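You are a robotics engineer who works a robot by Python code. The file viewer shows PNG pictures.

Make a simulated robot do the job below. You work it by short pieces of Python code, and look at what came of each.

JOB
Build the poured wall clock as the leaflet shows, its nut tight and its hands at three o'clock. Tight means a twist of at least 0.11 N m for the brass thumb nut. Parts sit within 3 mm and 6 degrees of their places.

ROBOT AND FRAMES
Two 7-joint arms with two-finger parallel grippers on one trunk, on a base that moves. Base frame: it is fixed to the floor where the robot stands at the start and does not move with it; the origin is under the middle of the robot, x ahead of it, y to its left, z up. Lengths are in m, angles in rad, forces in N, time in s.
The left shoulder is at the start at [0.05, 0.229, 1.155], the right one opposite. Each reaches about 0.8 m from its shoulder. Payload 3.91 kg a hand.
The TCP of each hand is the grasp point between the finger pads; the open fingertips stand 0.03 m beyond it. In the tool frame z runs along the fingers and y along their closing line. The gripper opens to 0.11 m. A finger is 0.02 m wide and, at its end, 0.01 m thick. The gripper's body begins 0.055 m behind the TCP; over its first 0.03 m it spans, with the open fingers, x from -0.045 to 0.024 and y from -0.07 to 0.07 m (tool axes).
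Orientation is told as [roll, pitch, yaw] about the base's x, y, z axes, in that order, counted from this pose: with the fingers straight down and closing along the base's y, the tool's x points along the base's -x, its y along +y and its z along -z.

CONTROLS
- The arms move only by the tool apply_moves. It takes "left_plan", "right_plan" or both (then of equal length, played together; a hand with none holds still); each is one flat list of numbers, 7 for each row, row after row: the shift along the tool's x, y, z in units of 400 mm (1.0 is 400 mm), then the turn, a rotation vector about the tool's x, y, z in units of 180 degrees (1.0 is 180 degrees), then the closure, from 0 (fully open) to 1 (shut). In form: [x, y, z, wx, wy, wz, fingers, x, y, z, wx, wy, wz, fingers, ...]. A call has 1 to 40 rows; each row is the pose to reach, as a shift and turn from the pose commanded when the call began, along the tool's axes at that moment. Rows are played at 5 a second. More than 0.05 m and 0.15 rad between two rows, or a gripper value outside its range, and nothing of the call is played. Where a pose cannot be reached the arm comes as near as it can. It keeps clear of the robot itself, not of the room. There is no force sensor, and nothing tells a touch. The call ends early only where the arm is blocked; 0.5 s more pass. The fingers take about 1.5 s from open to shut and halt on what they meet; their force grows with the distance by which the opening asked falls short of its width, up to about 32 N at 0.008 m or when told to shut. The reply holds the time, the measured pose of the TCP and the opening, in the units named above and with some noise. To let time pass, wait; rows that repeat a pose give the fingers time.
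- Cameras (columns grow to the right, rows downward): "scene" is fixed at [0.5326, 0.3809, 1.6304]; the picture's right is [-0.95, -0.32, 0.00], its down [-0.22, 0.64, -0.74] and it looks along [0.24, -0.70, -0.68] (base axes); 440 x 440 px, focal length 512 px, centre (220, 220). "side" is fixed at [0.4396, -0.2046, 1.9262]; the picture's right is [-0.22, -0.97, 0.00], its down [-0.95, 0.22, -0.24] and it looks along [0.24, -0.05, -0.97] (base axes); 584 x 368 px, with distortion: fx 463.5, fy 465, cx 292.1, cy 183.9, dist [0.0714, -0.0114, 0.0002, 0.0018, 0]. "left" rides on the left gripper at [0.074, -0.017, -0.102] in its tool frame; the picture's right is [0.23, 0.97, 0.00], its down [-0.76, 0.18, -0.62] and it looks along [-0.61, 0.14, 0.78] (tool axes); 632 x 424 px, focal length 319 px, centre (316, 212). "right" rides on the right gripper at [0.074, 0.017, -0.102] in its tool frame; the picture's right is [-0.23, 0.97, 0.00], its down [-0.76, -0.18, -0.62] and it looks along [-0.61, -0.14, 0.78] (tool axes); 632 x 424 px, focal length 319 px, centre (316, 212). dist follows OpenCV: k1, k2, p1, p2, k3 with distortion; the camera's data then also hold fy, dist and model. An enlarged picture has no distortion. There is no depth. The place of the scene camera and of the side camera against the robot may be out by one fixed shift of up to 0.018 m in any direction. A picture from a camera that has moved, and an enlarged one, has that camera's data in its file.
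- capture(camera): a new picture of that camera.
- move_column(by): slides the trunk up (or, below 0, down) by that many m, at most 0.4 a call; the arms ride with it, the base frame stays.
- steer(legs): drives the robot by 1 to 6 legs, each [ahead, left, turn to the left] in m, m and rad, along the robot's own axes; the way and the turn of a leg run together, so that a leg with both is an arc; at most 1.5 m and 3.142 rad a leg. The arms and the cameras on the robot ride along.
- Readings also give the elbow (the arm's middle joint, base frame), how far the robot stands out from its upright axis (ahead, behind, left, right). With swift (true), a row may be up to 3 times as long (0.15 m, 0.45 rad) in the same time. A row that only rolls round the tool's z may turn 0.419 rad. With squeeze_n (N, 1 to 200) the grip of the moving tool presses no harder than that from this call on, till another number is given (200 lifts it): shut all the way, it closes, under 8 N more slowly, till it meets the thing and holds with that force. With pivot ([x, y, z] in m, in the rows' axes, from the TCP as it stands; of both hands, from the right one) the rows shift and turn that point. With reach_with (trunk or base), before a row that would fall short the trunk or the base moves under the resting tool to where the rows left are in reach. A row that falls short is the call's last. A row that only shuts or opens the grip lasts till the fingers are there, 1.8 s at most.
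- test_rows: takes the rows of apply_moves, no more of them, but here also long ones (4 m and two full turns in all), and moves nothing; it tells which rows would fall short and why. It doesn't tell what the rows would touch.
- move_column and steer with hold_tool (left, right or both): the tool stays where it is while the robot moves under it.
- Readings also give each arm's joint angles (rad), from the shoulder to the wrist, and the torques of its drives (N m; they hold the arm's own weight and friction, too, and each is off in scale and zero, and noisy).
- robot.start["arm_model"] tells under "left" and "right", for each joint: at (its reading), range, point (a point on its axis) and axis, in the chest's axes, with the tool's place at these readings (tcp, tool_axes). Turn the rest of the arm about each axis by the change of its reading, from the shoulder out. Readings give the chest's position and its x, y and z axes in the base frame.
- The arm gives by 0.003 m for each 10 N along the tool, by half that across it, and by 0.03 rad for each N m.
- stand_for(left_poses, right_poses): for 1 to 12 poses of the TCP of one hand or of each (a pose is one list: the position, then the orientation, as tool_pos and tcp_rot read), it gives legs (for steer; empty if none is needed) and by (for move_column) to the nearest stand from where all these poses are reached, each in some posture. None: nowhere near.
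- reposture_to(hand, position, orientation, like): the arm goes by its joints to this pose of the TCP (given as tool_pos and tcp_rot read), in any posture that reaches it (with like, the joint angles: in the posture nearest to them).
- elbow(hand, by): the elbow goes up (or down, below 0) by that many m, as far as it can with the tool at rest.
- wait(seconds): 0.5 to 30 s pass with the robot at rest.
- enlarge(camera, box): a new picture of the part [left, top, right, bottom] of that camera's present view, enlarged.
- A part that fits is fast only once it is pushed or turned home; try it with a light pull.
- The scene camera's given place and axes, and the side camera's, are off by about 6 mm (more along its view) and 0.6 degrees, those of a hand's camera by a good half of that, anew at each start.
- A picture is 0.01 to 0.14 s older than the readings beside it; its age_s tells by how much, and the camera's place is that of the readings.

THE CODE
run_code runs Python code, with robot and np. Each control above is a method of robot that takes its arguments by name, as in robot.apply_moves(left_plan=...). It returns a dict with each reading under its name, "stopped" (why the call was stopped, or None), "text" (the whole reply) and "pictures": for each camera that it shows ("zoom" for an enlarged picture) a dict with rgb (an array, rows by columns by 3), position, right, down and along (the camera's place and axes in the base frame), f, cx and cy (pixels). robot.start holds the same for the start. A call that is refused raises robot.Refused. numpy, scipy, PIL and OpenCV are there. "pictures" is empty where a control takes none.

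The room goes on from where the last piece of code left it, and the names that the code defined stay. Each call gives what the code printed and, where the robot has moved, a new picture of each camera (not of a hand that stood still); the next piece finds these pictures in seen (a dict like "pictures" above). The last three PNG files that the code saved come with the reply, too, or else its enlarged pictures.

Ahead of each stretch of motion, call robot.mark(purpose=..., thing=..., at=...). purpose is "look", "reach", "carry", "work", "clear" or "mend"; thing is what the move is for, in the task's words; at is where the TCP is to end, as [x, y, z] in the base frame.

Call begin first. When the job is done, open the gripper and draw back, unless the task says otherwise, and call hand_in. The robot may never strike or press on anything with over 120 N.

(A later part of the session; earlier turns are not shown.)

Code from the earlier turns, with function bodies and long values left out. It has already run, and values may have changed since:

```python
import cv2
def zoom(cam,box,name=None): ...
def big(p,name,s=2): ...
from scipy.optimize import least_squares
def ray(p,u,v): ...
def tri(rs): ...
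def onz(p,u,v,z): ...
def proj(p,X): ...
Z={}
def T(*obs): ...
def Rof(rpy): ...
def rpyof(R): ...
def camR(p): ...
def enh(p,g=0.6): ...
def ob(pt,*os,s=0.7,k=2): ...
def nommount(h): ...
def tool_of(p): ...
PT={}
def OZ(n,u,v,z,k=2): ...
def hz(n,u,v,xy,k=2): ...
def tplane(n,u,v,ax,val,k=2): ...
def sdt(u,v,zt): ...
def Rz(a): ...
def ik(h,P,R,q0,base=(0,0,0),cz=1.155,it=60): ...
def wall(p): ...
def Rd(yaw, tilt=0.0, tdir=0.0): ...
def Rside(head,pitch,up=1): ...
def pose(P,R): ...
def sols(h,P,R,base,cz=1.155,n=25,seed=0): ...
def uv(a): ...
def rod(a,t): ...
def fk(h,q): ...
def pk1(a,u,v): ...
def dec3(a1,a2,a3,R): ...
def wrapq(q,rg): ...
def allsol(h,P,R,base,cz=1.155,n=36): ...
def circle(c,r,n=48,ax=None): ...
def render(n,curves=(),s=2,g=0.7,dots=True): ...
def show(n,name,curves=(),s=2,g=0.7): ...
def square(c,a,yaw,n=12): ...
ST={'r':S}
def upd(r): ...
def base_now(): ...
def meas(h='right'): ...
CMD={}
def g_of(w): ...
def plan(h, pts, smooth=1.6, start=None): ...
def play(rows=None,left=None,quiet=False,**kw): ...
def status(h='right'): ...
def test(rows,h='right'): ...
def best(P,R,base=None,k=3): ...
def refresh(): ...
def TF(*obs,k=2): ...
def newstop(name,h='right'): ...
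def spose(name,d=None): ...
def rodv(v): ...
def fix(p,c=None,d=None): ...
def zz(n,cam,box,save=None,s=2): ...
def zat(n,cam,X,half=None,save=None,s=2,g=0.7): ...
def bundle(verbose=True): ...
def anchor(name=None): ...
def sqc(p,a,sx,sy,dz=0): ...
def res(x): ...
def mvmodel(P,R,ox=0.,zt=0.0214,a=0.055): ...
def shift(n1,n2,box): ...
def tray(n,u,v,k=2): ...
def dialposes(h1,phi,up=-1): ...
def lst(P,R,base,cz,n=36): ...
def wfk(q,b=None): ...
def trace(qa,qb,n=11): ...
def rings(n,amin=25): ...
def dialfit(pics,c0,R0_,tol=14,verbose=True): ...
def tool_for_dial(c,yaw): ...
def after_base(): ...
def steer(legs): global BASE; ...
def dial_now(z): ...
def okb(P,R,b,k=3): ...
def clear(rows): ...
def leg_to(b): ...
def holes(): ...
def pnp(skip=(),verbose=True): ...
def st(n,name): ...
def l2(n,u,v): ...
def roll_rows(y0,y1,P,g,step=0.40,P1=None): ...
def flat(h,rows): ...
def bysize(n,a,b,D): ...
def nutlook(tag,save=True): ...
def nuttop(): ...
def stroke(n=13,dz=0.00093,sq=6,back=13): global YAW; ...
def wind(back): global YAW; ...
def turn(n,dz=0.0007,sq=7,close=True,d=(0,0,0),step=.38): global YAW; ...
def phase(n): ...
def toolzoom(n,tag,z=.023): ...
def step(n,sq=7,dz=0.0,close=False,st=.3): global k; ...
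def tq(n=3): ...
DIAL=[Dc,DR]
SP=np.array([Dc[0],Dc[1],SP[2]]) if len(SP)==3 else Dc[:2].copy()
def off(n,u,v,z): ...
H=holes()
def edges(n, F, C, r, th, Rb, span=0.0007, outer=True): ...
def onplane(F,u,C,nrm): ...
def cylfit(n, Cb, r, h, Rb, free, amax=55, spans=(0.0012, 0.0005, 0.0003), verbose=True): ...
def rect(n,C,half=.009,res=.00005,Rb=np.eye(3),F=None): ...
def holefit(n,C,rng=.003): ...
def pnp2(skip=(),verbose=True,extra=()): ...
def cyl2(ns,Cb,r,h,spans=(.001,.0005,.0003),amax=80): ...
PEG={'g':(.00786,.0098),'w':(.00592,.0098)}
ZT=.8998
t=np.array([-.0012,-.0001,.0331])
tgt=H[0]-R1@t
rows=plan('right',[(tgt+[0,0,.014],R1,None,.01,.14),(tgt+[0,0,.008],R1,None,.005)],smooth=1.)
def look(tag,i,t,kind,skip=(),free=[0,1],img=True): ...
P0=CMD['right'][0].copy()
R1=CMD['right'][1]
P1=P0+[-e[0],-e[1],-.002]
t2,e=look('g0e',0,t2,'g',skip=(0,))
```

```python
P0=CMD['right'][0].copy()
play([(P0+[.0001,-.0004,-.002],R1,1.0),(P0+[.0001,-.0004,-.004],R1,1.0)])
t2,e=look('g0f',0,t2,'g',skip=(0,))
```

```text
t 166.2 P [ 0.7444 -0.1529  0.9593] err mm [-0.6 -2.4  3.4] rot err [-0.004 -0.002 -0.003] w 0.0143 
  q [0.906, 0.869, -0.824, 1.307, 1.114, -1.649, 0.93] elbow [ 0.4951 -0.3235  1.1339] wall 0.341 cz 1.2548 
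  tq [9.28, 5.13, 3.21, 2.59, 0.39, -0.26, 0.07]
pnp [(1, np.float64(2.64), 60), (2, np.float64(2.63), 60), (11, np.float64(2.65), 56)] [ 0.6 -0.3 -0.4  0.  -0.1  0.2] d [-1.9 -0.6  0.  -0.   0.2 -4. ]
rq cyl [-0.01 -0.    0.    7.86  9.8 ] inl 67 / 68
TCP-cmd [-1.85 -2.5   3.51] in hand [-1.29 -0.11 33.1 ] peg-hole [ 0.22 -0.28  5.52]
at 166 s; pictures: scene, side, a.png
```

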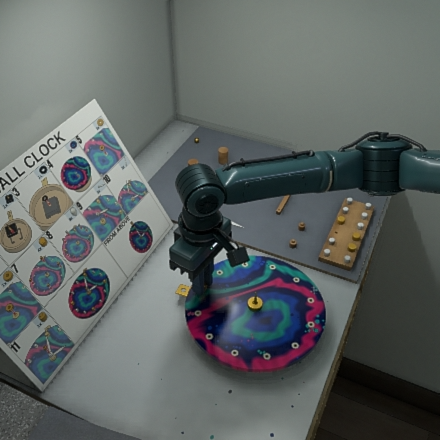

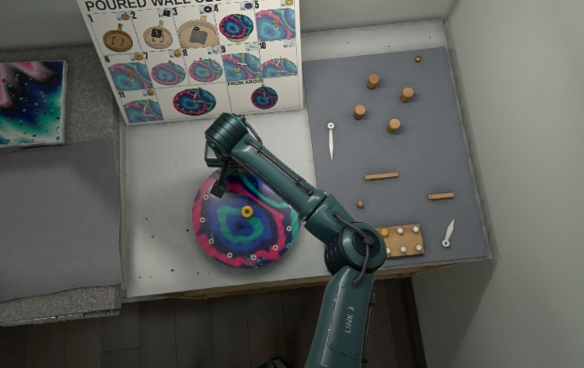

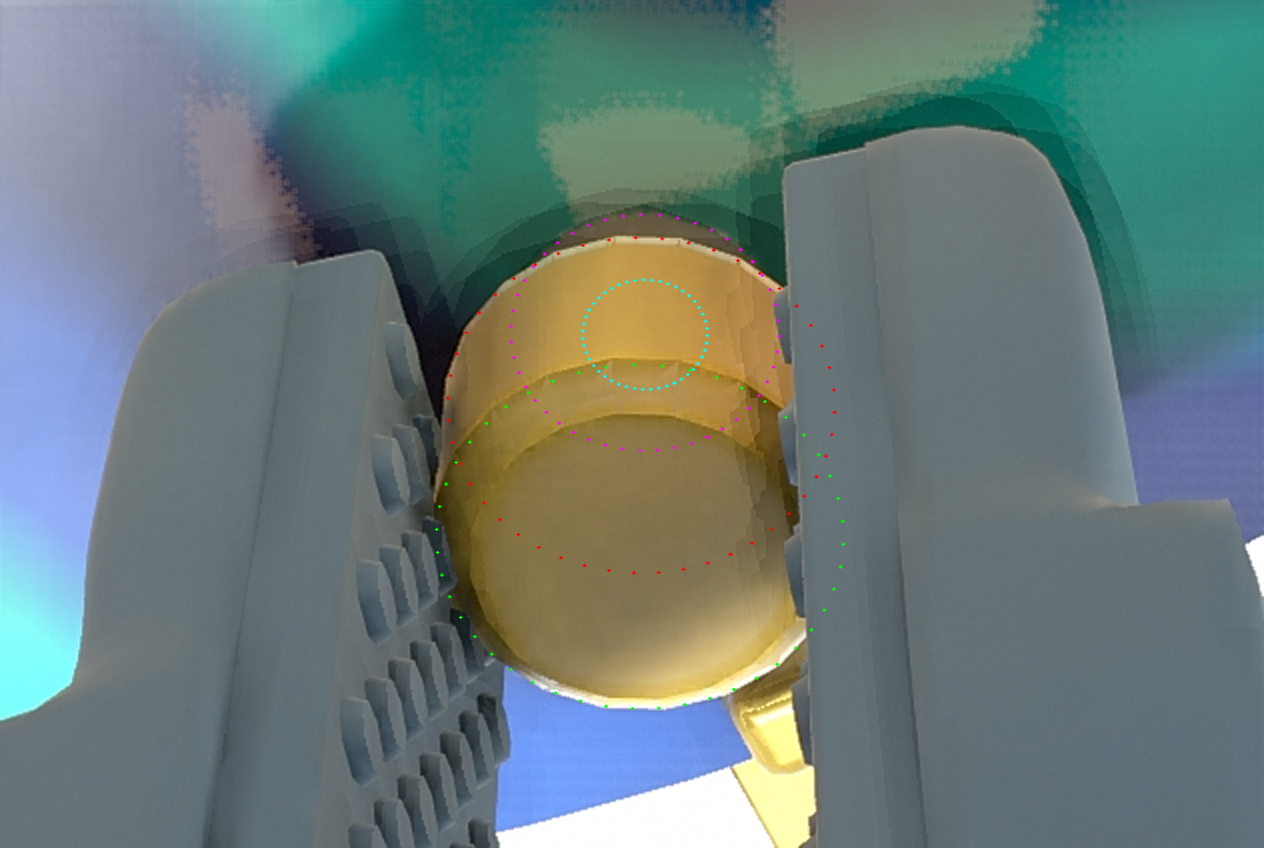

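```python
P0=CMD['right'][0].copy()
play([(P0+[-.0002,.0005,0],R1,1.0),(P0+[-.0002,.0005,-.002],R1,1.0)])
t2,e=look('g0g',0,t2,'g',skip=(0,))
```

```text
t 166.9 P [ 0.7445 -0.1518  0.9575] err mm [-0.3 -1.8  3.6] rot err [-0.005 -0.005 -0.004] w 0.0143 
  q [0.902, 0.867, -0.824, 1.306, 1.112, -1.644, 0.929] elbow [ 0.4951 -0.3235  1.1339] wall 0.341 cz 1.2548 
  tq [8.38, 4.55, 2.55, 1.92, 0.4, -0.35, 0.02]
pnp [(1, np.float64(2.63), 60), (2, np.float64(2.62), 60), (11, np.float64(2.64), 57)] [ 0.3 -0.1 -0.4 -0.   0.   0.2] d [-1.9 -1.1  0.7 -0.1  0.2 -3.9]
rq cyl [ 0.   -0.01  0.    7.86  9.8 ] inl 68 / 68
TCP-cmd [-1.65 -2.98  4.05] in hand [-1.29 -0.11 33.1 ] peg-hole [ 0.26 -0.27  4.06]
at 167 s; pictures: scene, side, a.png
```

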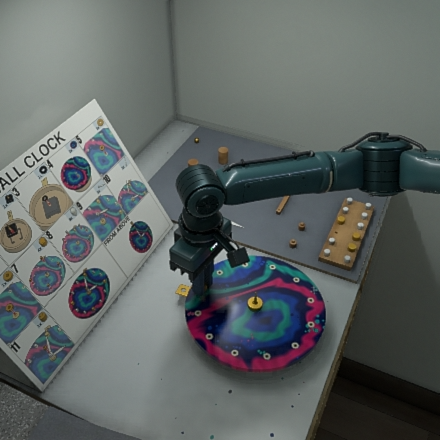

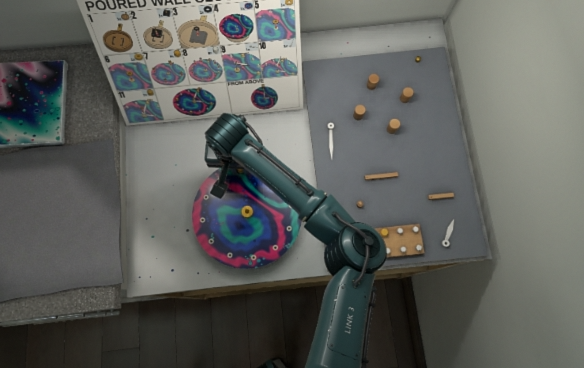

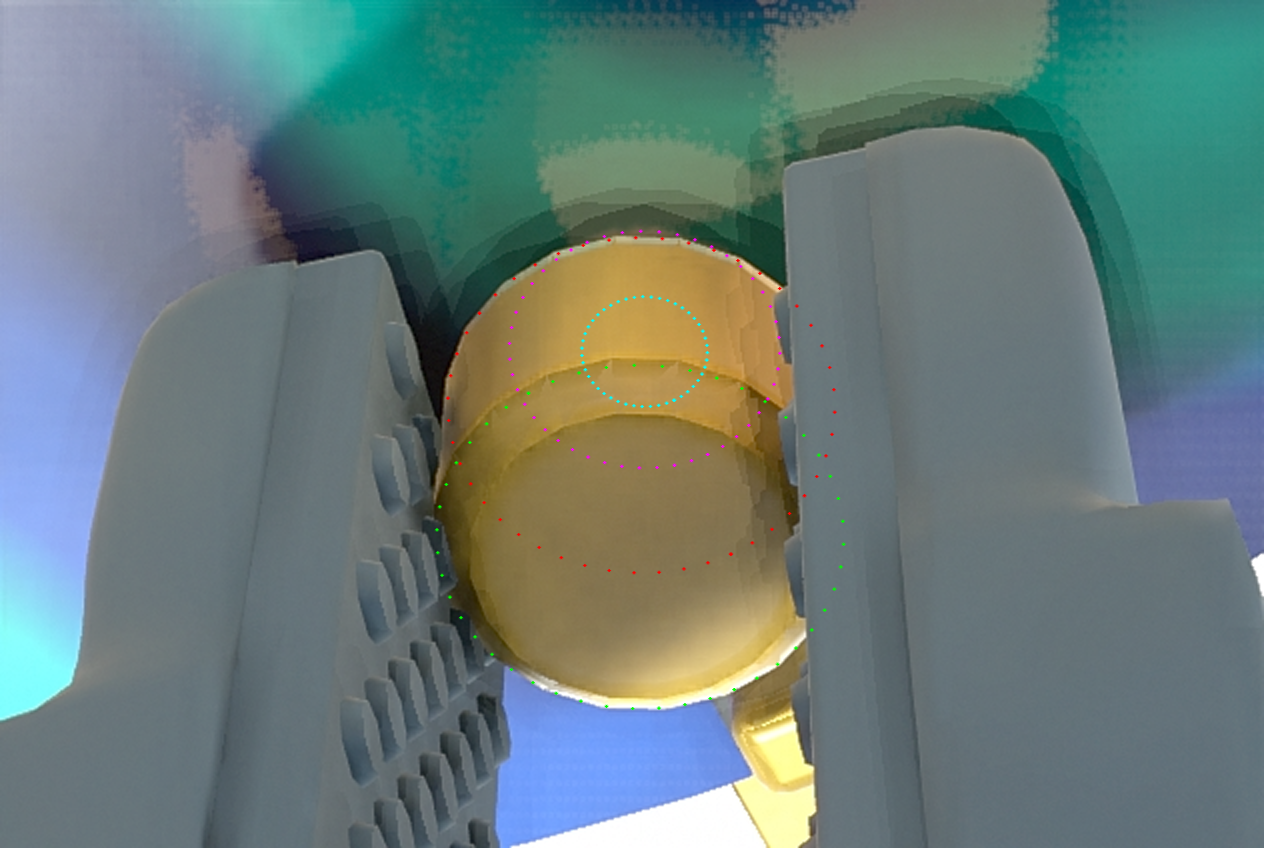

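```python
P0=CMD['right'][0].copy()
robot.mark(purpose='work',thing='gold peg',at=[float(H[0][0]),float(H[0][1]),0.954])
play([(P0+[0,-.0002,-.002*k_],R1,1.0) for k_ in (1,2,3)])
t2,e=look('g0h',0,t2,'g',skip=(0,))
zat('sq','scene',H[0],half=37,save='b.png')
```

```text
t 167.8 P [ 0.7441 -0.1532  0.9525] err mm [-0.7 -3.   4.6] rot err [-0.003 -0.    -0.005] w 0.0143 
  q [0.899, 0.862, -0.826, 1.292, 1.112, -1.635, 0.922] elbow [ 0.4971 -0.3194  1.1335] wall 0.346 cz 1.2534 
  tq [8.6, 5.15, 2.44, 1.58, -0.11, -0.05, 0.07]
pnp [(1, np.float64(2.64), 60), (2, np.float64(2.63), 60), (11, np.float64(2.65), 58)] [ 0.3 -0.2 -0.3  0.   0.   0.2] d [-2.2  0.   0.2 -0.   0.1 -4.2]
rq cyl [-0.02  0.    0.    7.86  9.8 ] inl 68 / 68
TCP-cmd [-1.42 -2.83  5.12] in hand [-1.31 -0.11 33.1 ] peg-hole [ 0.36 -0.28 -0.88]
at 168 s; pictures: scene, right, side, a.png, b.png
```

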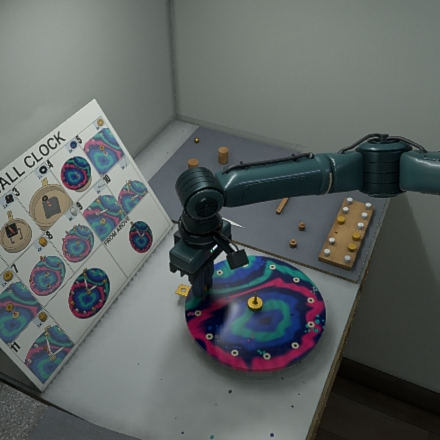

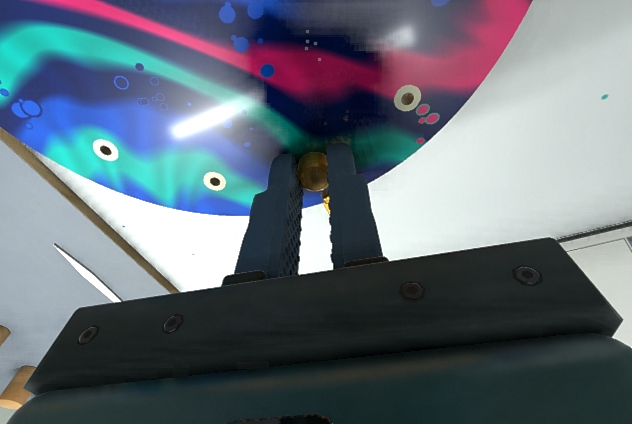

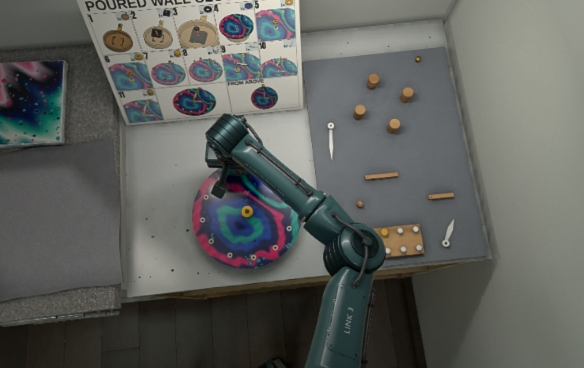

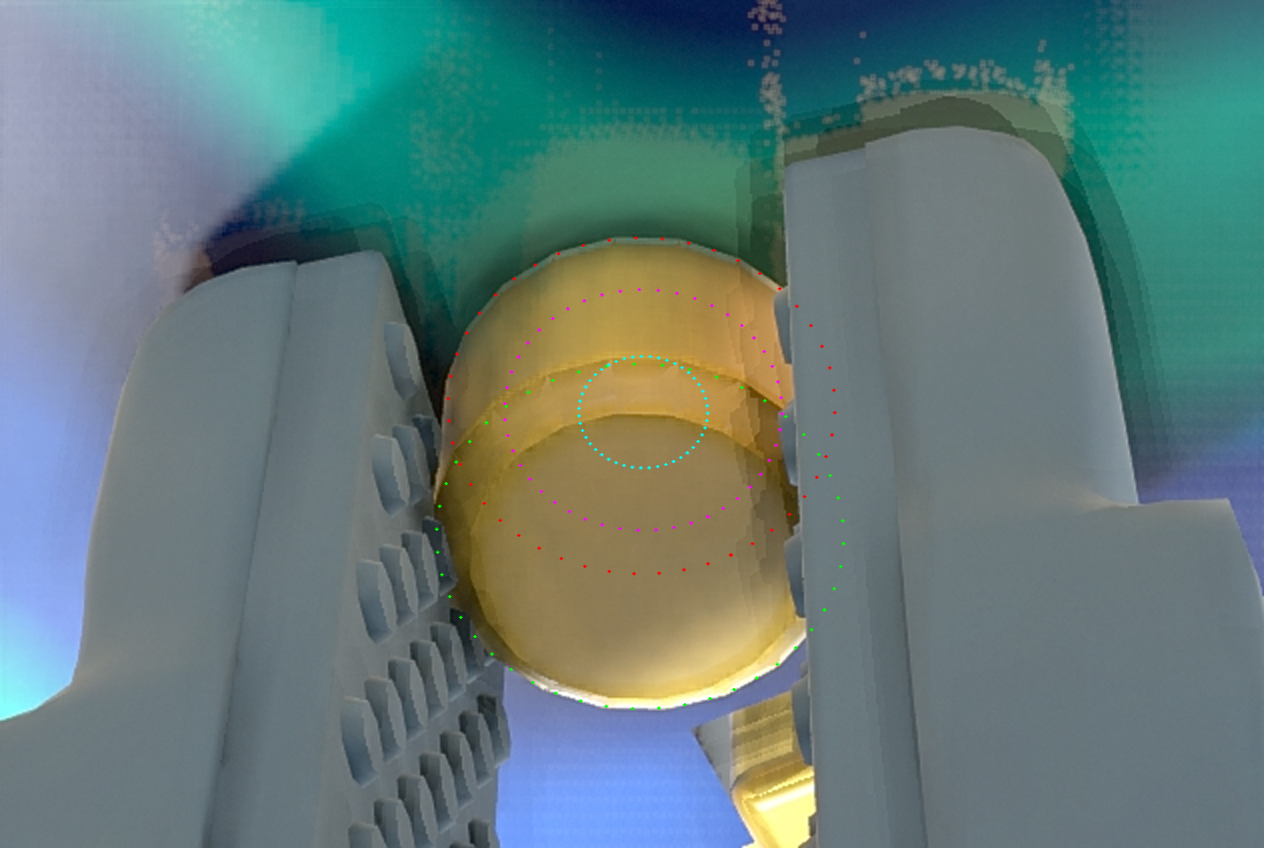

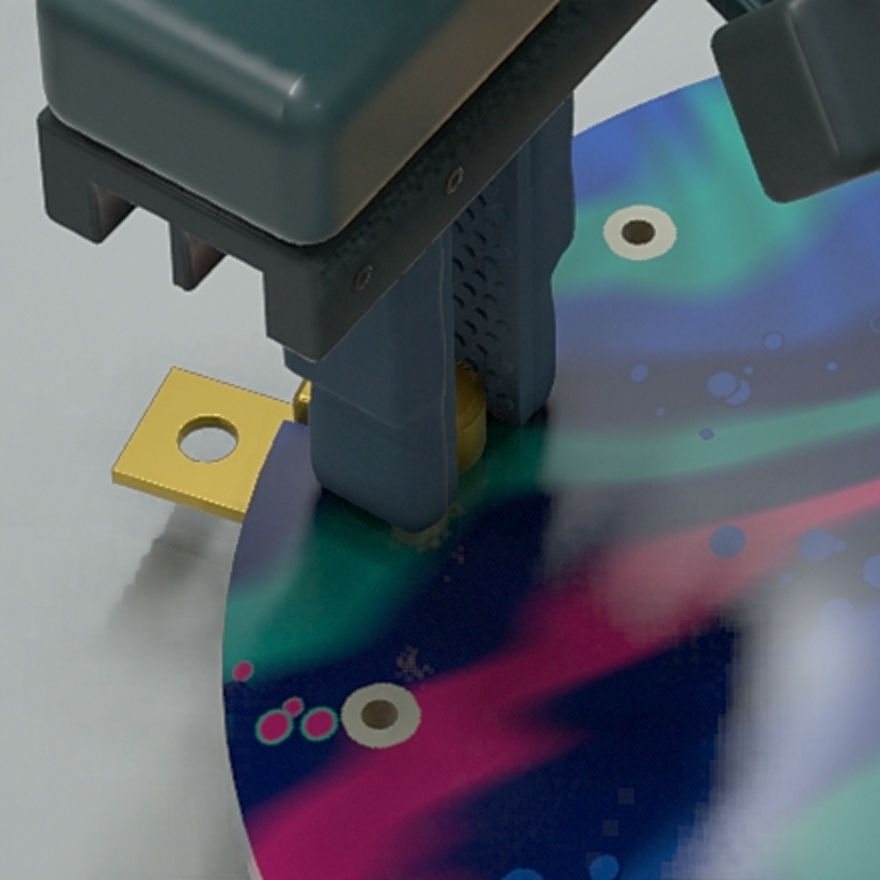

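```python
P0=CMD['right'][0].copy()
play([(P0+[0,0,-.0015],R1,1.0)])
t2,e=look('g0i',0,t2,'g',skip=(0,),img=False)
zat('k0','scene',H[0],half=37)
play([(P0+[0,0,z_],R1,1.0) for z_ in (.002,.0045,.0062)])
t2,e=look('g0j',0,t2,'g',skip=(0,))
zat('k1','scene',H[0],half=37,save='b.png');print(shift('k0','k1',(120,380,280,500)))
```

```text
t 168.1 P [ 0.744  -0.1532  0.9524] err mm [-0.8 -3.   6. ] rot err [-0.001 -0.005 -0.004] w 0.0143 
  q [0.897, 0.862, -0.826, 1.293, 1.11, -1.635, 0.923] elbow [ 0.4971 -0.3194  1.1335] wall 0.346 cz 1.2535 
  tq [6.65, 4.76, 1.82, 1.87, 0.31, -0.13, 0.09]
pnp [(1, np.float64(2.63), 60), (2, np.float64(2.63), 60), (11, np.float64(2.65), 55)] [ 0.7 -0.3 -0.6  0.1 -0.   0.2] d [-1.8 -0.3  0.5 -0.1  0.3 -4.3]
rq cyl [-0.02  0.    0.    7.86  9.8 ] inl 68 / 68
TCP-cmd [-1.6  -2.86  6.7 ] in hand [-1.33 -0.11 33.1 ] peg-hole [ 0.32 -0.29 -0.8 ]
t 168.9 P [ 0.7437 -0.1534  0.9528] err mm [-1.1 -3.2 -1.3] rot err [-0.007  0.002 -0.004] w 0.0143 
  q [0.899, 0.862, -0.826, 1.297, 1.11, -1.644, 0.925] elbow [ 0.4971 -0.3194  1.1335] wall 0.346 cz 1.2543 
  tq [13.48, 5.91, 4.84, 3.19, 0.23, -0.21, 0.03]
pnp [(1, np.float64(2.63), 60), (2, np.float64(2.62), 60), (11, np.float64(2.64), 56)] [ 0.8 -0.7 -0.8  0.3  0.   0.3] d [-0.5 -0.3  0.6 -0.2  0.4 -2.5]
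rq cyl [0.02 0.   0.   7.86 9.8 ] inl 68 / 68
TCP-cmd [-1.37 -2.74 -0.98] in hand [-1.31 -0.11 33.1 ] peg-hole [ 0.34 -0.29 -0.78]
(array([ 1.5555, -0.8554]), np.float32(0.9634359))
at 169 s; pictures: scene, side, a.png, b.png
```

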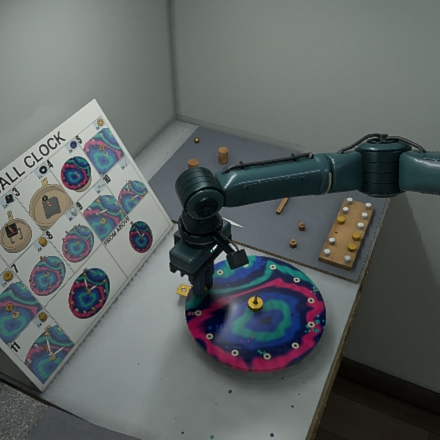

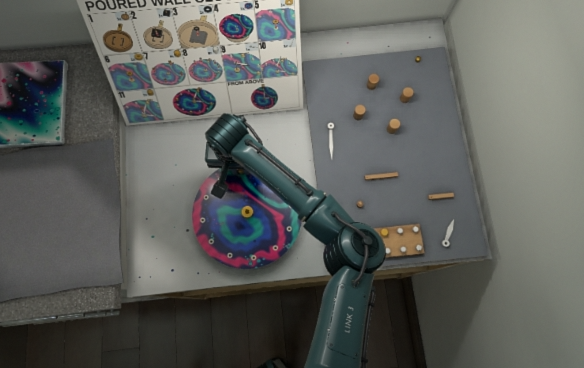

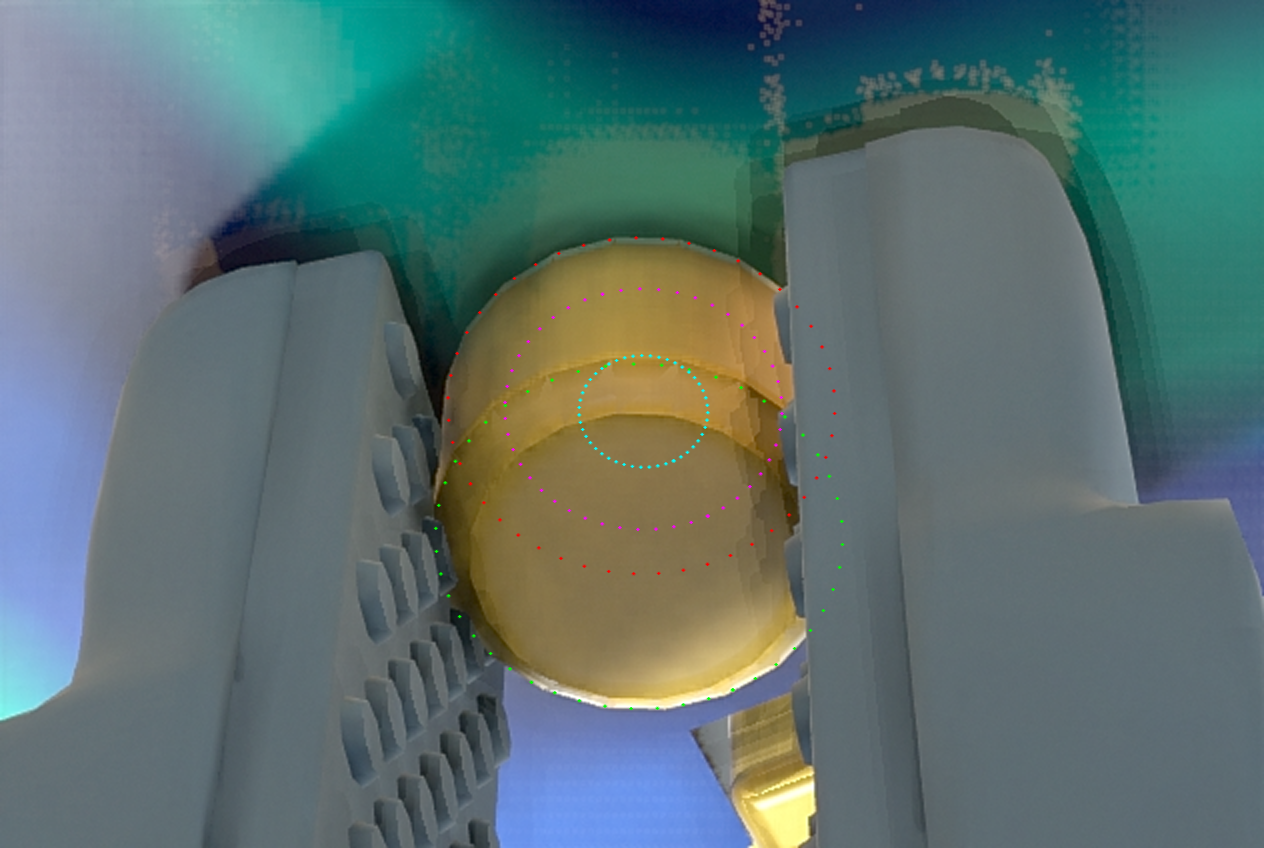

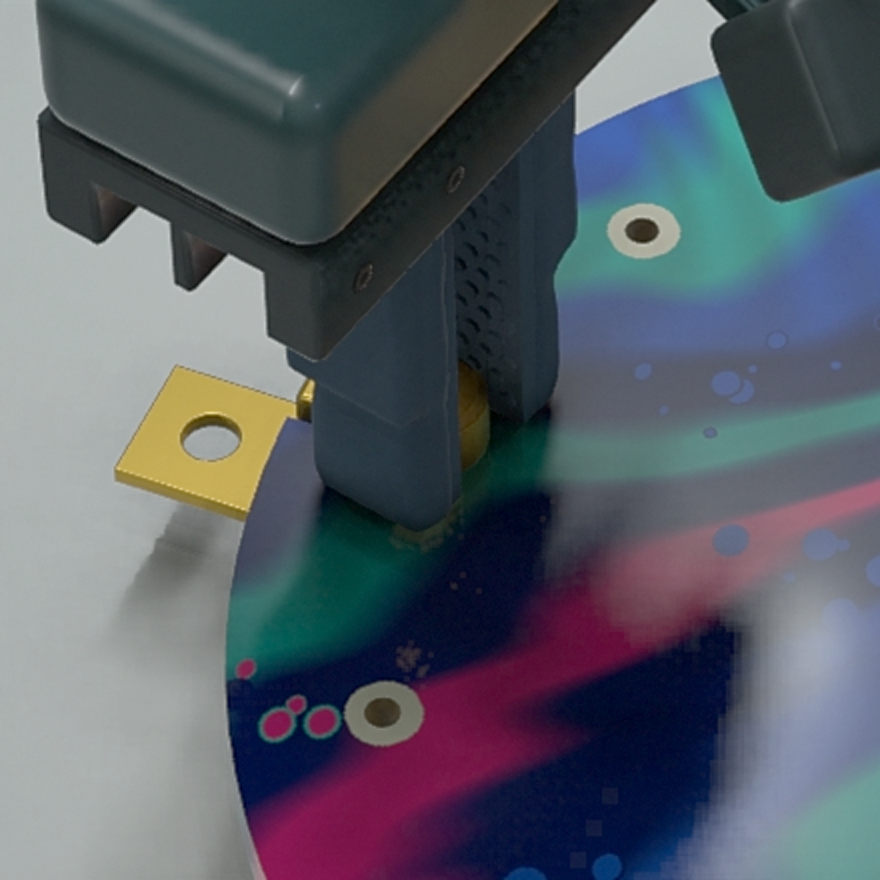

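```python
PEG={'g':(.00778,.0097),'w':(.00586,.0097)};SEAT={0:'g'}
def cylsearch(n,Cb,r,h,Rb=np.eye(3),rng=.003,amax=70):
    F=fix(Z[n]);a=cv2.GaussianBlur(Z[n]['rgb'].astype(np.float32)**.7*5.,(0,0),1.6);gx=cv2.Sobel(a,cv2.CV_32F,1,0)/8;gy=cv2.Sobel(a,cv2.CV_32F,0,1)/8
    v=Rb.T@(F['position']-Cb);az=np.arctan2(v[1],v[0]);T=np.radians(np.arange(-amax,amax+1,5.));an=np.r_[az+T,az+np.pi+T];d=np.c_[np.cos(an),np.sin(an),0*an]@Rb.T
    X=Cb+d*r+np.r_[0*T,0*T+h][:,None]*Rb[:,2];tg=np.cross(Rb[:,2],d);tn=proj(F,X+tg*1e-4)-proj(F,X);nr=np.c_[tn[:,1],-tn[:,0]];nr/=np.linalg.norm(nr,axis=1)[:,None]
    s=np.arange(-rng,rng+1e-6,.00015);O=np.stack(np.meshgrid(s,s),-1).reshape(-1,2)@Rb[:,:2].T;u=(proj(F,X[None]+O[:,None])-.5).astype(np.float32)
    G=np.linalg.norm(cv2.remap(gx,u[...,0],u[...,1],cv2.INTER_LINEAR)*nr[None,:,:1]+cv2.remap(gy,u[...,0],u[...,1],cv2.INTER_LINEAR)*nr[None,:,1:],axis=2)
    G=np.sqrt(np.minimum(G,14));k_=len(T);sc=np.sqrt(G[:,:k_].mean(1)*G[:,k_:].mean(1));return Cb+O[sc.argmax()],float(sc.max())
def cylq(n,Cb,r,h,Rb=np.eye(3),rng=.003,amax=70,free=[0,1]):
    C,sc=cylsearch(n,Cb,r,h,Rb,rng,amax);F=fix(Z[n]);v=Rb.T@(F['position']-C);az=np.arctan2(v[1],v[0]);T=np.radians(np.arange(-amax,amax+1,3.));x=np.array([0,0,0,r,h],float)
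    for sp in (.0003,.0002):
        C0=C+Rb@x[:3];e0=edges(n,F,C0,x[3],az+T,Rb,sp,outer=False);e1=edges(n,F,C0+Rb[:,2]*x[4],x[3],az+np.pi+T,Rb,sp,outer=False);e0=e0[e0[:,2]>0];e1=e1[e1[:,2]>0]
        if min(len(e0),len(e1))<12: return C,0,sc
        D=np.array([ray(F,u[0],u[1])[1] for u in np.r_[e0,e1]]);top=np.r_[np.zeros(len(e0)),np.ones(len(e1))];o=F['position'];nz=Rb[:,2]
        def f(y):
            z=x.copy();z[free]=y;Cc=C+Rb@z[:3]+top[:,None]*z[4]*nz;X=o+D*(((Cc-o)@nz)/(D@nz))[:,None];return (np.linalg.norm(X-Cc,axis=1)-z[3])/.00006
        s=least_squares(f,x[free],x_scale=.001,loss='cauchy',jac=lambda y:np.stack([(f(y+e*1e-5)-f(y-e*1e-5))/2e-5 for e in np.eye(len(y))],1));x[free]=s.x
    cylq.x=x
    return C+Rb@x[:3],float((np.abs(s.fun)<1.5).sum()/(2*len(T))),sc
def visible(X):
    full=fix(dict(cam='right',stop=ST['stop'],f=319.4,cx=316.,cy=212.));u=proj(full,X)
    return (X-full['position'])@full['along']>.05 and 14<u[0]<618 and 14<u[1]<(298-0.14*u[0]) and not(205<u[0]<410 and u[1]>150)
def pegmarks(skip=()):
    M=[];H=holes()
    for i,kd in SEAT.items():
        r,hh=PEG[kd];mid=np.array([0,0,hh/2])
        if i in skip or not visible(H[i]+mid): continue
        n='_p%d'%i;zat(n,'right',H[i]+mid,half=53);C,q,sc=cylq(n,H[i],r,hh)
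        if q>.6 and sc>1.6: M.append((n,H[i]+mid,proj(fix(Z[n]),C+mid),100+i,q*1e-3,round(sc,1)))
    return M
def look(tag,i,t,kind,skip=(),img=True):
    newstop(tag);P,R=pnp2(tuple(skip)+tuple(SEAT),extra=pegmarks());zat('rq','right',P+R@[0,0,.030],half=53);r,hh=PEG[kind];Ru=R@np.diag([1,-1,-1])
    C,q,sc=cylq('rq',P+R@t,r,hh,Ru,rng=.002,amax=50);t2=R.T@(C-P);e=C-holes()[i]
    C2,_,_=cylq('rq',C,r,hh,Ru,rng=.0003,amax=50,free=[0,1,2])
    print('TCP-cmd',np.round((P-CMD['right'][0])*1e3,2),'in hand',np.round(t2*1e3,2),'q',round(q,2),'z by size',round((R.T@(C2-P))[2]*1e3,1),'PEG-HOLE',np.round(e*1e3,2))
    if img: show('rq','a.png',[circle(C,r),circle(C+[0,0,hh],r),circle(holes()[i],.0026),circle(holes()[i],.0056)])
    return t2,e
_=look('g0k',0,np.array([-.0009,0,.0323]),'g',skip=(0,),img=False)
YP=-50.;RP=Rd(YP)
def fetch(name,kind,w_rel=None):
    P0,R0_,_=CMD['right'];p=PT[name];wo={'g':.026,'w':.023}[kind];w_rel=w_rel or wo
    robot.mark(purpose='clear',thing='peg',at=[float(P0[0]),float(P0[1]),0.985])
    rows=[(P0-[0,0,.001],R0_,g_of(w_rel))]
    d=np.array([p[0],p[1],0])-[P0[0],P0[1],0];u_=d/np.linalg.norm(d);tt=np.clip((SP[:2]-P0[:2])@u_[:2],0,np.linalg.norm(d));near=np.linalg.norm(P0[:2]+tt*u_[:2]-SP[:2])<.05
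    zc=1.01 if near else .988;a=np.array([P0[0],P0[1],zc])+u_*.025;b=np.array([p[0],p[1],.985])-u_*.02
    pts=[([P0[0],P0[1],.974],R0_,None,.014),(a,R0_,None,.03)]
    if near: pts+=[(np.array([P0[0],P0[1],zc])+u_*(tt+.04),None,None,.042)]
    pts+=[(b,RP,wo,.042),([p[0],p[1],.952],RP,None,.018)]
    r2=plan('right',pts,smooth=1.8,start=rows[-1])
    play(rows+r2[:3],quiet=True) if False else None
    robot.mark(purpose='reach',thing={'g':'gold peg','w':'white peg'}[kind],at=[float(p[0]),float(p[1]),0.931])
    play(rows+r2)
    newstop('f_'+name);P,R=spose(ST['stop']);zat('rp','right',p,half=70);r,hh=PEG[kind]
    C,q,sc=cylq('rp',np.array([p[0],p[1],ZT]),r,hh,rng=.004);show('rp','a.png',[circle(C,r),circle(C+[0,0,hh],r)])
    e=(C-P)[:2];print('peg - TCP',np.round(e*1e3,2),'peg - PT',np.round((C-p)[:2]*1e3,2),'q',round(q,2),round(sc,1),'TCP-cmd',np.round((P-CMD['right'][0])*1e3,1))
    Dc,DR=dial_now(.9208);return e,Dc,DR
c12=-3.3
e,Dc,DR=fetch('pegF_3','g');show('scD','b.png')
```

```text
pnp [(1, np.float64(2.63), 60), (2, np.float64(2.62), 60), (11, np.float64(2.64), 56)] [ 0.8 -0.7 -0.8  0.3  0.   0.3] d [-0.5 -0.3  0.6 -0.2  0.4 -2.5]
TCP-cmd [-1.37 -2.73 -0.98] in hand [-0.86 -0.01 32.3 ] q 0.74 z by size 31.5 PEG-HOLE [-0.07 -0.06  0.02]
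t 172.5 P [ 0.5413 -0.4316  0.9543] err mm [-1.9 -1.1  2.3] rot err [-0.003  0.001 -0.001] w 0.0261 
  q [0.424, 1.969, -1.21, 1.836, 1.819, -0.782, 1.124] elbow [ 0.3255 -0.4638  1.353 ] wall 0.182 cz 1.2574 
  tq [0.95, 11.74, 3.2, -0.99, 0.06, -0.02, 0.11]
peg - TCP [1.84 0.33] peg - PT [ 0.5  -0.64] q 0.68 2.2 TCP-cmd [-1.3 -1.   1.9]
dial [ 0.6462 -0.1472  0.9211] normal [0.0011 0.0009 1.    ] yaw -3.08 n {'sdD': 9, 'scD': 8} rms 0.27
off mm [-0.54  0.5 ]
at 173 s; pictures: scene, right, side, a.png, b.png
```

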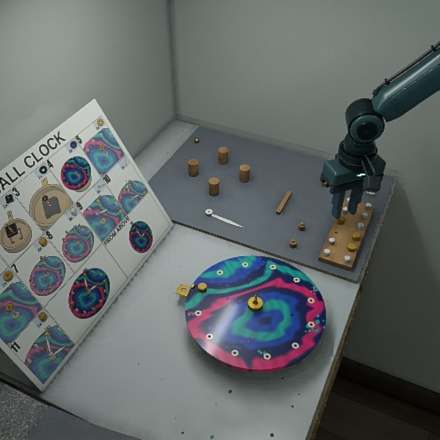

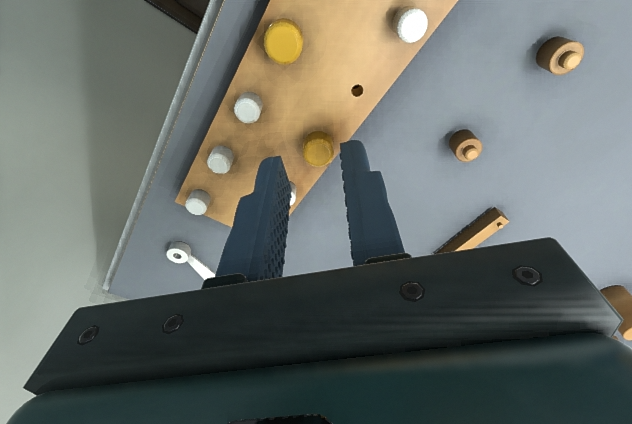

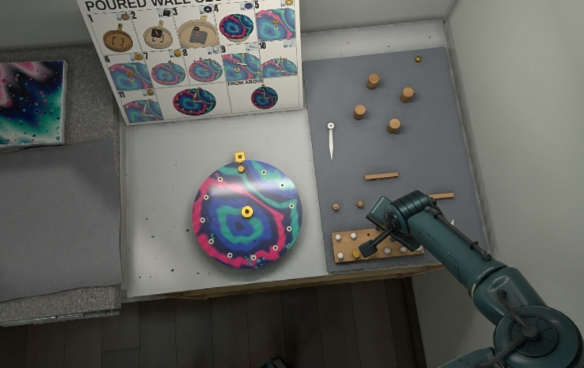

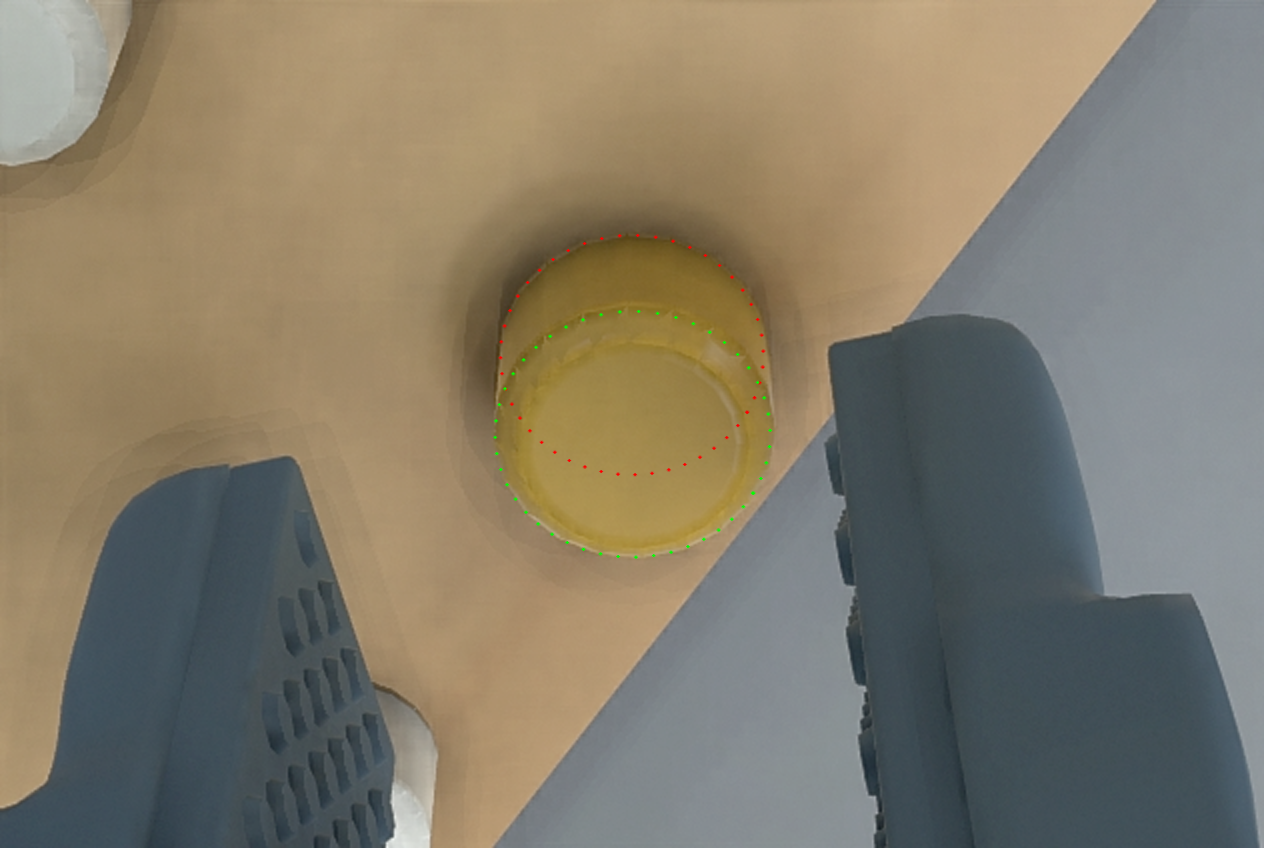

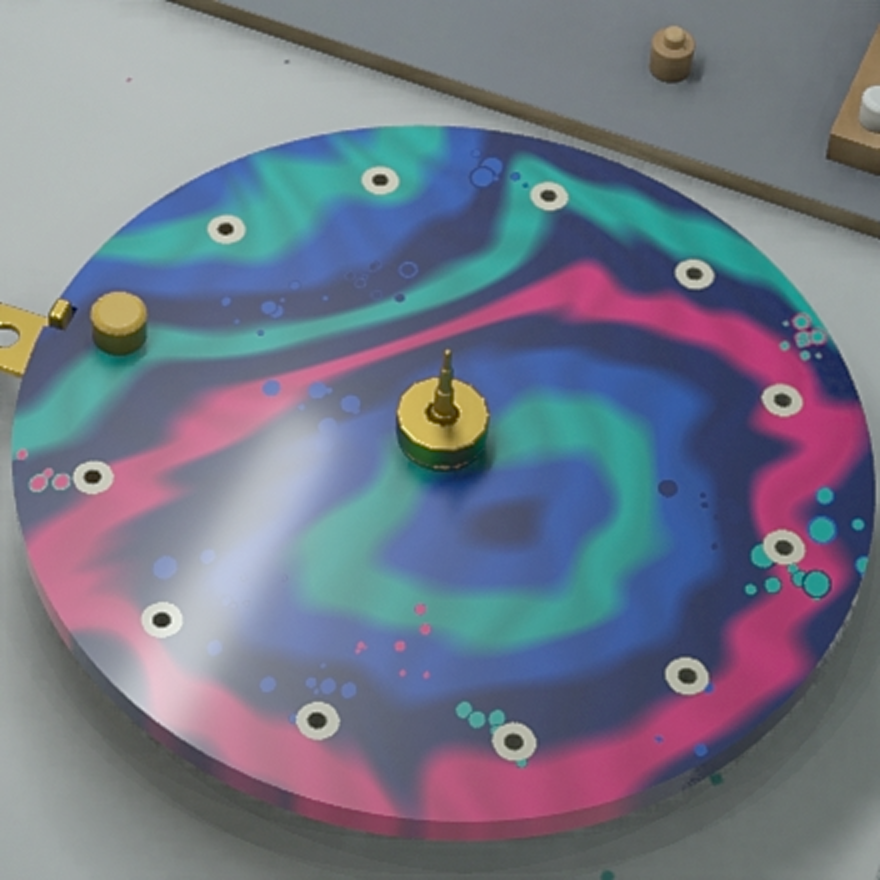

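```python
def setdial(Dc,DR):
    global DIAL,c12
    c12=float(np.degrees(np.arctan2(DR[1,0],DR[0,0])));DIAL=[np.array([Dc[0],Dc[1],.9208]),Rz(np.radians(c12))];SP[:2]=Dc[:2]
setdial(Dc,DR);OFFS=np.array([-.0015,-.0015,.0015]);TZ=.0323
def carry(e,i,kind,Rh=None):
    P0,R0_,_=CMD['right'];Rh=RP if Rh is None else Rh;g=np.array([P0[0]+e[0],P0[1]+e[1],.9305]);nm={'g':'gold peg','w':'white peg'}[kind]
    rows=plan('right',[(g+[0,0,.011],R0_,None,.014),(g,R0_,None,.012)],smooth=1.);rows+=[(g,R0_,1.0)]
    play(rows,squeeze_n=30,quiet=True);print('grip',ST['r']['right_grip_width'],'z',ST['r']['right_tool_pos'][2])
    if not .008<ST['r']['right_grip_width']<.017: raise RuntimeError('no peg in hand')
    h=holes()[i];gap={'g':.019,'w':.016}[kind];end=h+[0,0,TZ+gap]-OFFS
    robot.mark(purpose='carry',thing=nm,at=[float(h[0]),float(h[1]),0.953])
    d=end-g;d[2]=0;L=np.linalg.norm(d);u_=d/L;tt=np.clip((SP[:2]-g[:2])@u_[:2],0,L);near=np.linalg.norm(g[:2]+tt*u_[:2]-SP[:2])<.05;zc=1.015 if near else .995
    a=g+u_*.03;a[2]=.992;b=end-u_*.012;b[2]=end[2]+.022;pts=[(g+[0,0,.022],R0_,None,.012),(a,R0_,None,.03)]
    if near:
        for s_ in (tt-.045,min(tt+.04,L-.02)): c=g+u_*s_;c[2]=zc;pts+=[(c,None,None,.042)]
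    pts+=[(b,Rh,None,.042),(end+[0,0,.012],Rh,None,.016),(end,Rh,None,.012)]
    play(plan('right',pts,smooth=1.8))
    return look('a%d'%i,i,np.array([0,0,TZ]),kind)
t2,e=carry(e,3,'g')
```

```text
grip 0.0138 z 0.9319
t 176.9 P [ 0.6407 -0.2455  0.9714] err mm [-1.7 -2.2  0.8] rot err [-0.002 -0.001 -0.003] w 0.0138 
  q [0.471, 1.342, -0.62, 1.799, 1.339, -1.489, 1.637] elbow [ 0.4131 -0.4363  1.1949] wall 0.219 cz 1.2574 
  tq [6.25, 9.44, 4.77, 1.59, 0.06, 0.08, 0.1]
pnp [(1, np.float64(2.63), 60), (2, np.float64(2.63), 60), (3, np.float64(2.64), 43), (4, np.float64(2.64), 59)] [-0.1  0.   0.2 -0.1  0.2  0.3 -0.3 -0.2] d [-1.2  0.2  0.4 -0.   0.1  0.4]
TCP-cmd [-2.14 -1.72  0.63] in hand [-0.31 -0.19 32.3 ] q 0.53 z by size 31.2 PEG-HOLE [-0.61 -0.69 18.13]
at 177 s; pictures: scene, right, side, a.png
```

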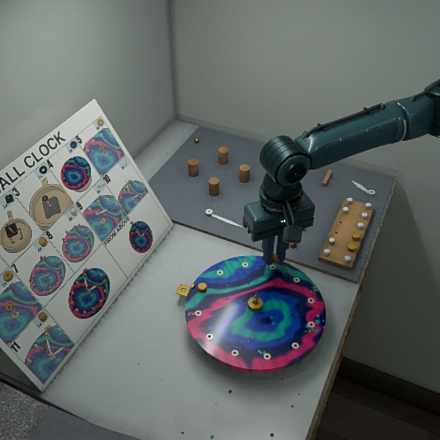

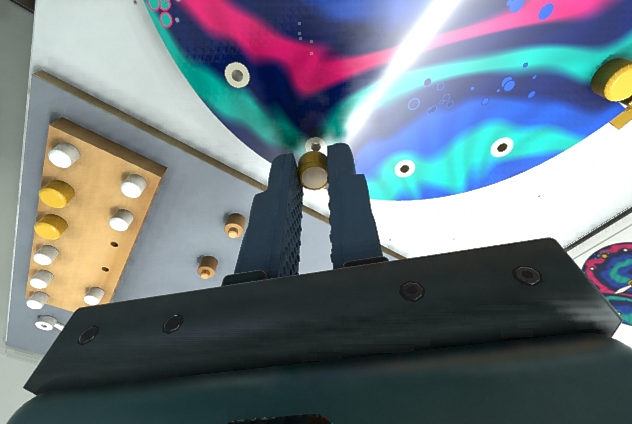

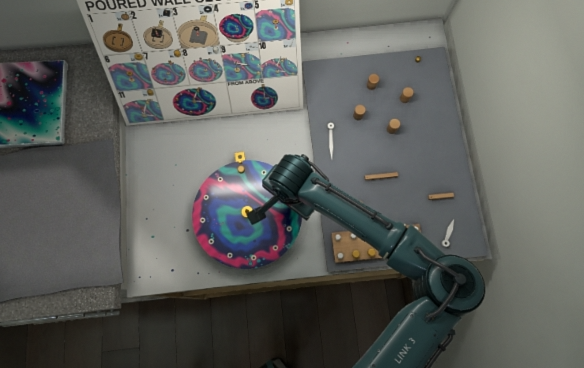

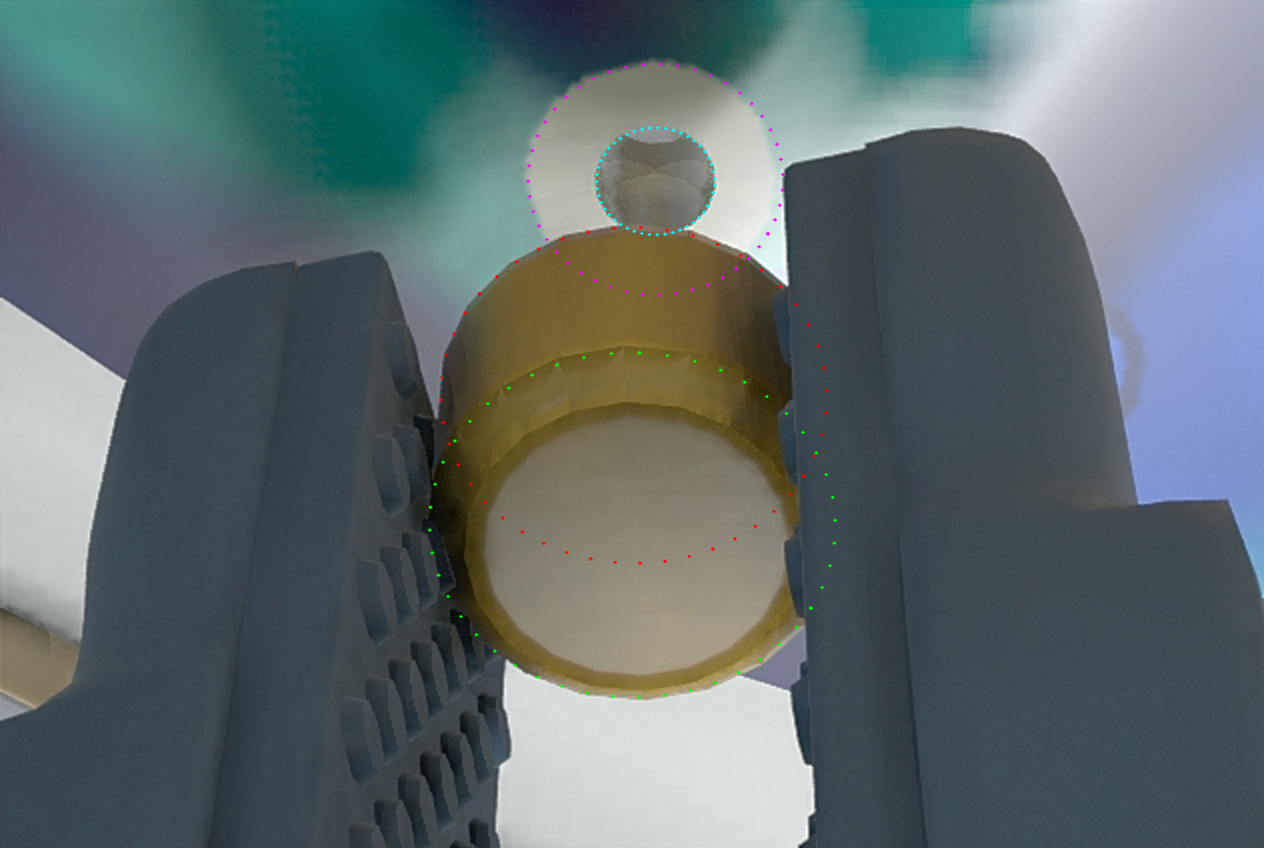

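```python
def lower(t2,e,i,kind,gap=.0085):
    P0,R0_,_=CMD['right'];dz=e[2]-gap;P1=P0+[-e[0],-e[1],0]
    n=max(2,int(np.ceil(dz/.004)));play([(P1-[0,0,dz*k_/n],R0_,1.0) for k_ in range(1,n+1)],quiet=True)
    return look('b%d'%i,i,t2,kind,skip=(i,))
def press(t2,e,i,kind):
    P0,R0_,_=CMD['right'];h=holes()[i];robot.mark(purpose='work',thing={'g':'gold peg','w':'white peg'}[kind],at=[float(h[0]),float(h[1]),0.953])
    P1=P0+[-e[0],-e[1],0];dz=e[2]+.0048;zs=[.001,.003,.005]+list(np.linspace(.005,dz,4)[1:])
    play([(P1-[0,0,z_],R0_,1.0) for z_ in zs],quiet=True);print('tq',ST['r']['right_joint torques'])
    return look('c%d'%i,i,t2,kind,skip=(i,))
def pull(t2,e,i,kind):
    P0,R0_,_=CMD['right'];P,_=spose(ST['stop']);dz=(P-P0)[2]+.0011
    play([(P0+[0,0,dz*s_],R0_,1.0) for s_ in (.5,1.)],quiet=True);print('tq',ST['r']['right_joint torques'])
    t3,e3=look('d%d'%i,i,t2,kind,skip=(i,),img=False);return t3,e3
t2[2]=.0321
t2,e=lower(t2,e,3,'g')
if np.hypot(*e[:2])<.0006:
    t2,e=press(t2,e,3,'g')
    if e[2]<.001: t2,e=pull(t2,e,3,'g')
```

```text
pnp [(1, np.float64(2.64), 60), (2, np.float64(2.64), 60), (4, np.float64(2.64), 58)] [-0.1  0.1  0.4 -0.  -0.2 -0. ] d [-0.9  1.   0.3  0.   0.   0.1]
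TCP-cmd [-1.81 -1.84  0.44] in hand [-0.12 -0.08 32.1 ] q 0.65 z by size 30.9 PEG-HOLE [0.34 0.09 8.51]
tq [4.13, 8.74, 2.9, 1.51, 0.26, 0.05, 0.06]
pnp [(1, np.float64(2.65), 60), (2, np.float64(2.64), 60), (4, np.float64(2.64), 59)] [-0.4 -0.2  0.7  0.3 -0.2 -0. ] d [-1.3 -0.3 -0.  -0.2  0.3  0.9]
TCP-cmd [-2.   -2.06  4.53] in hand [-0.19 -0.16 32.1 ] q 0.74 z by size 31.1 PEG-HOLE [-0.08 -0.27 -0.71]
tq [7.69, 10.85, 6.03, 2.07, 0.19, -0.09, 0.07]
pnp [(1, np.float64(2.64), 60), (2, np.float64(2.64), 60), (4, np.float64(2.65), 59)] [-0.   0.1  0.1 -0.3 -0.1  0.2] d [-0.7  0.  -0.1  0.   0.2  4.1]
TCP-cmd [-1.76 -1.98 -0.84] in hand [-0.16 -0.03 32.1 ] q 0.78 z by size 31.7 PEG-HOLE [ 0.   -0.11 -0.45]
at 180 s; pictures: scene, right, side, a.png
```

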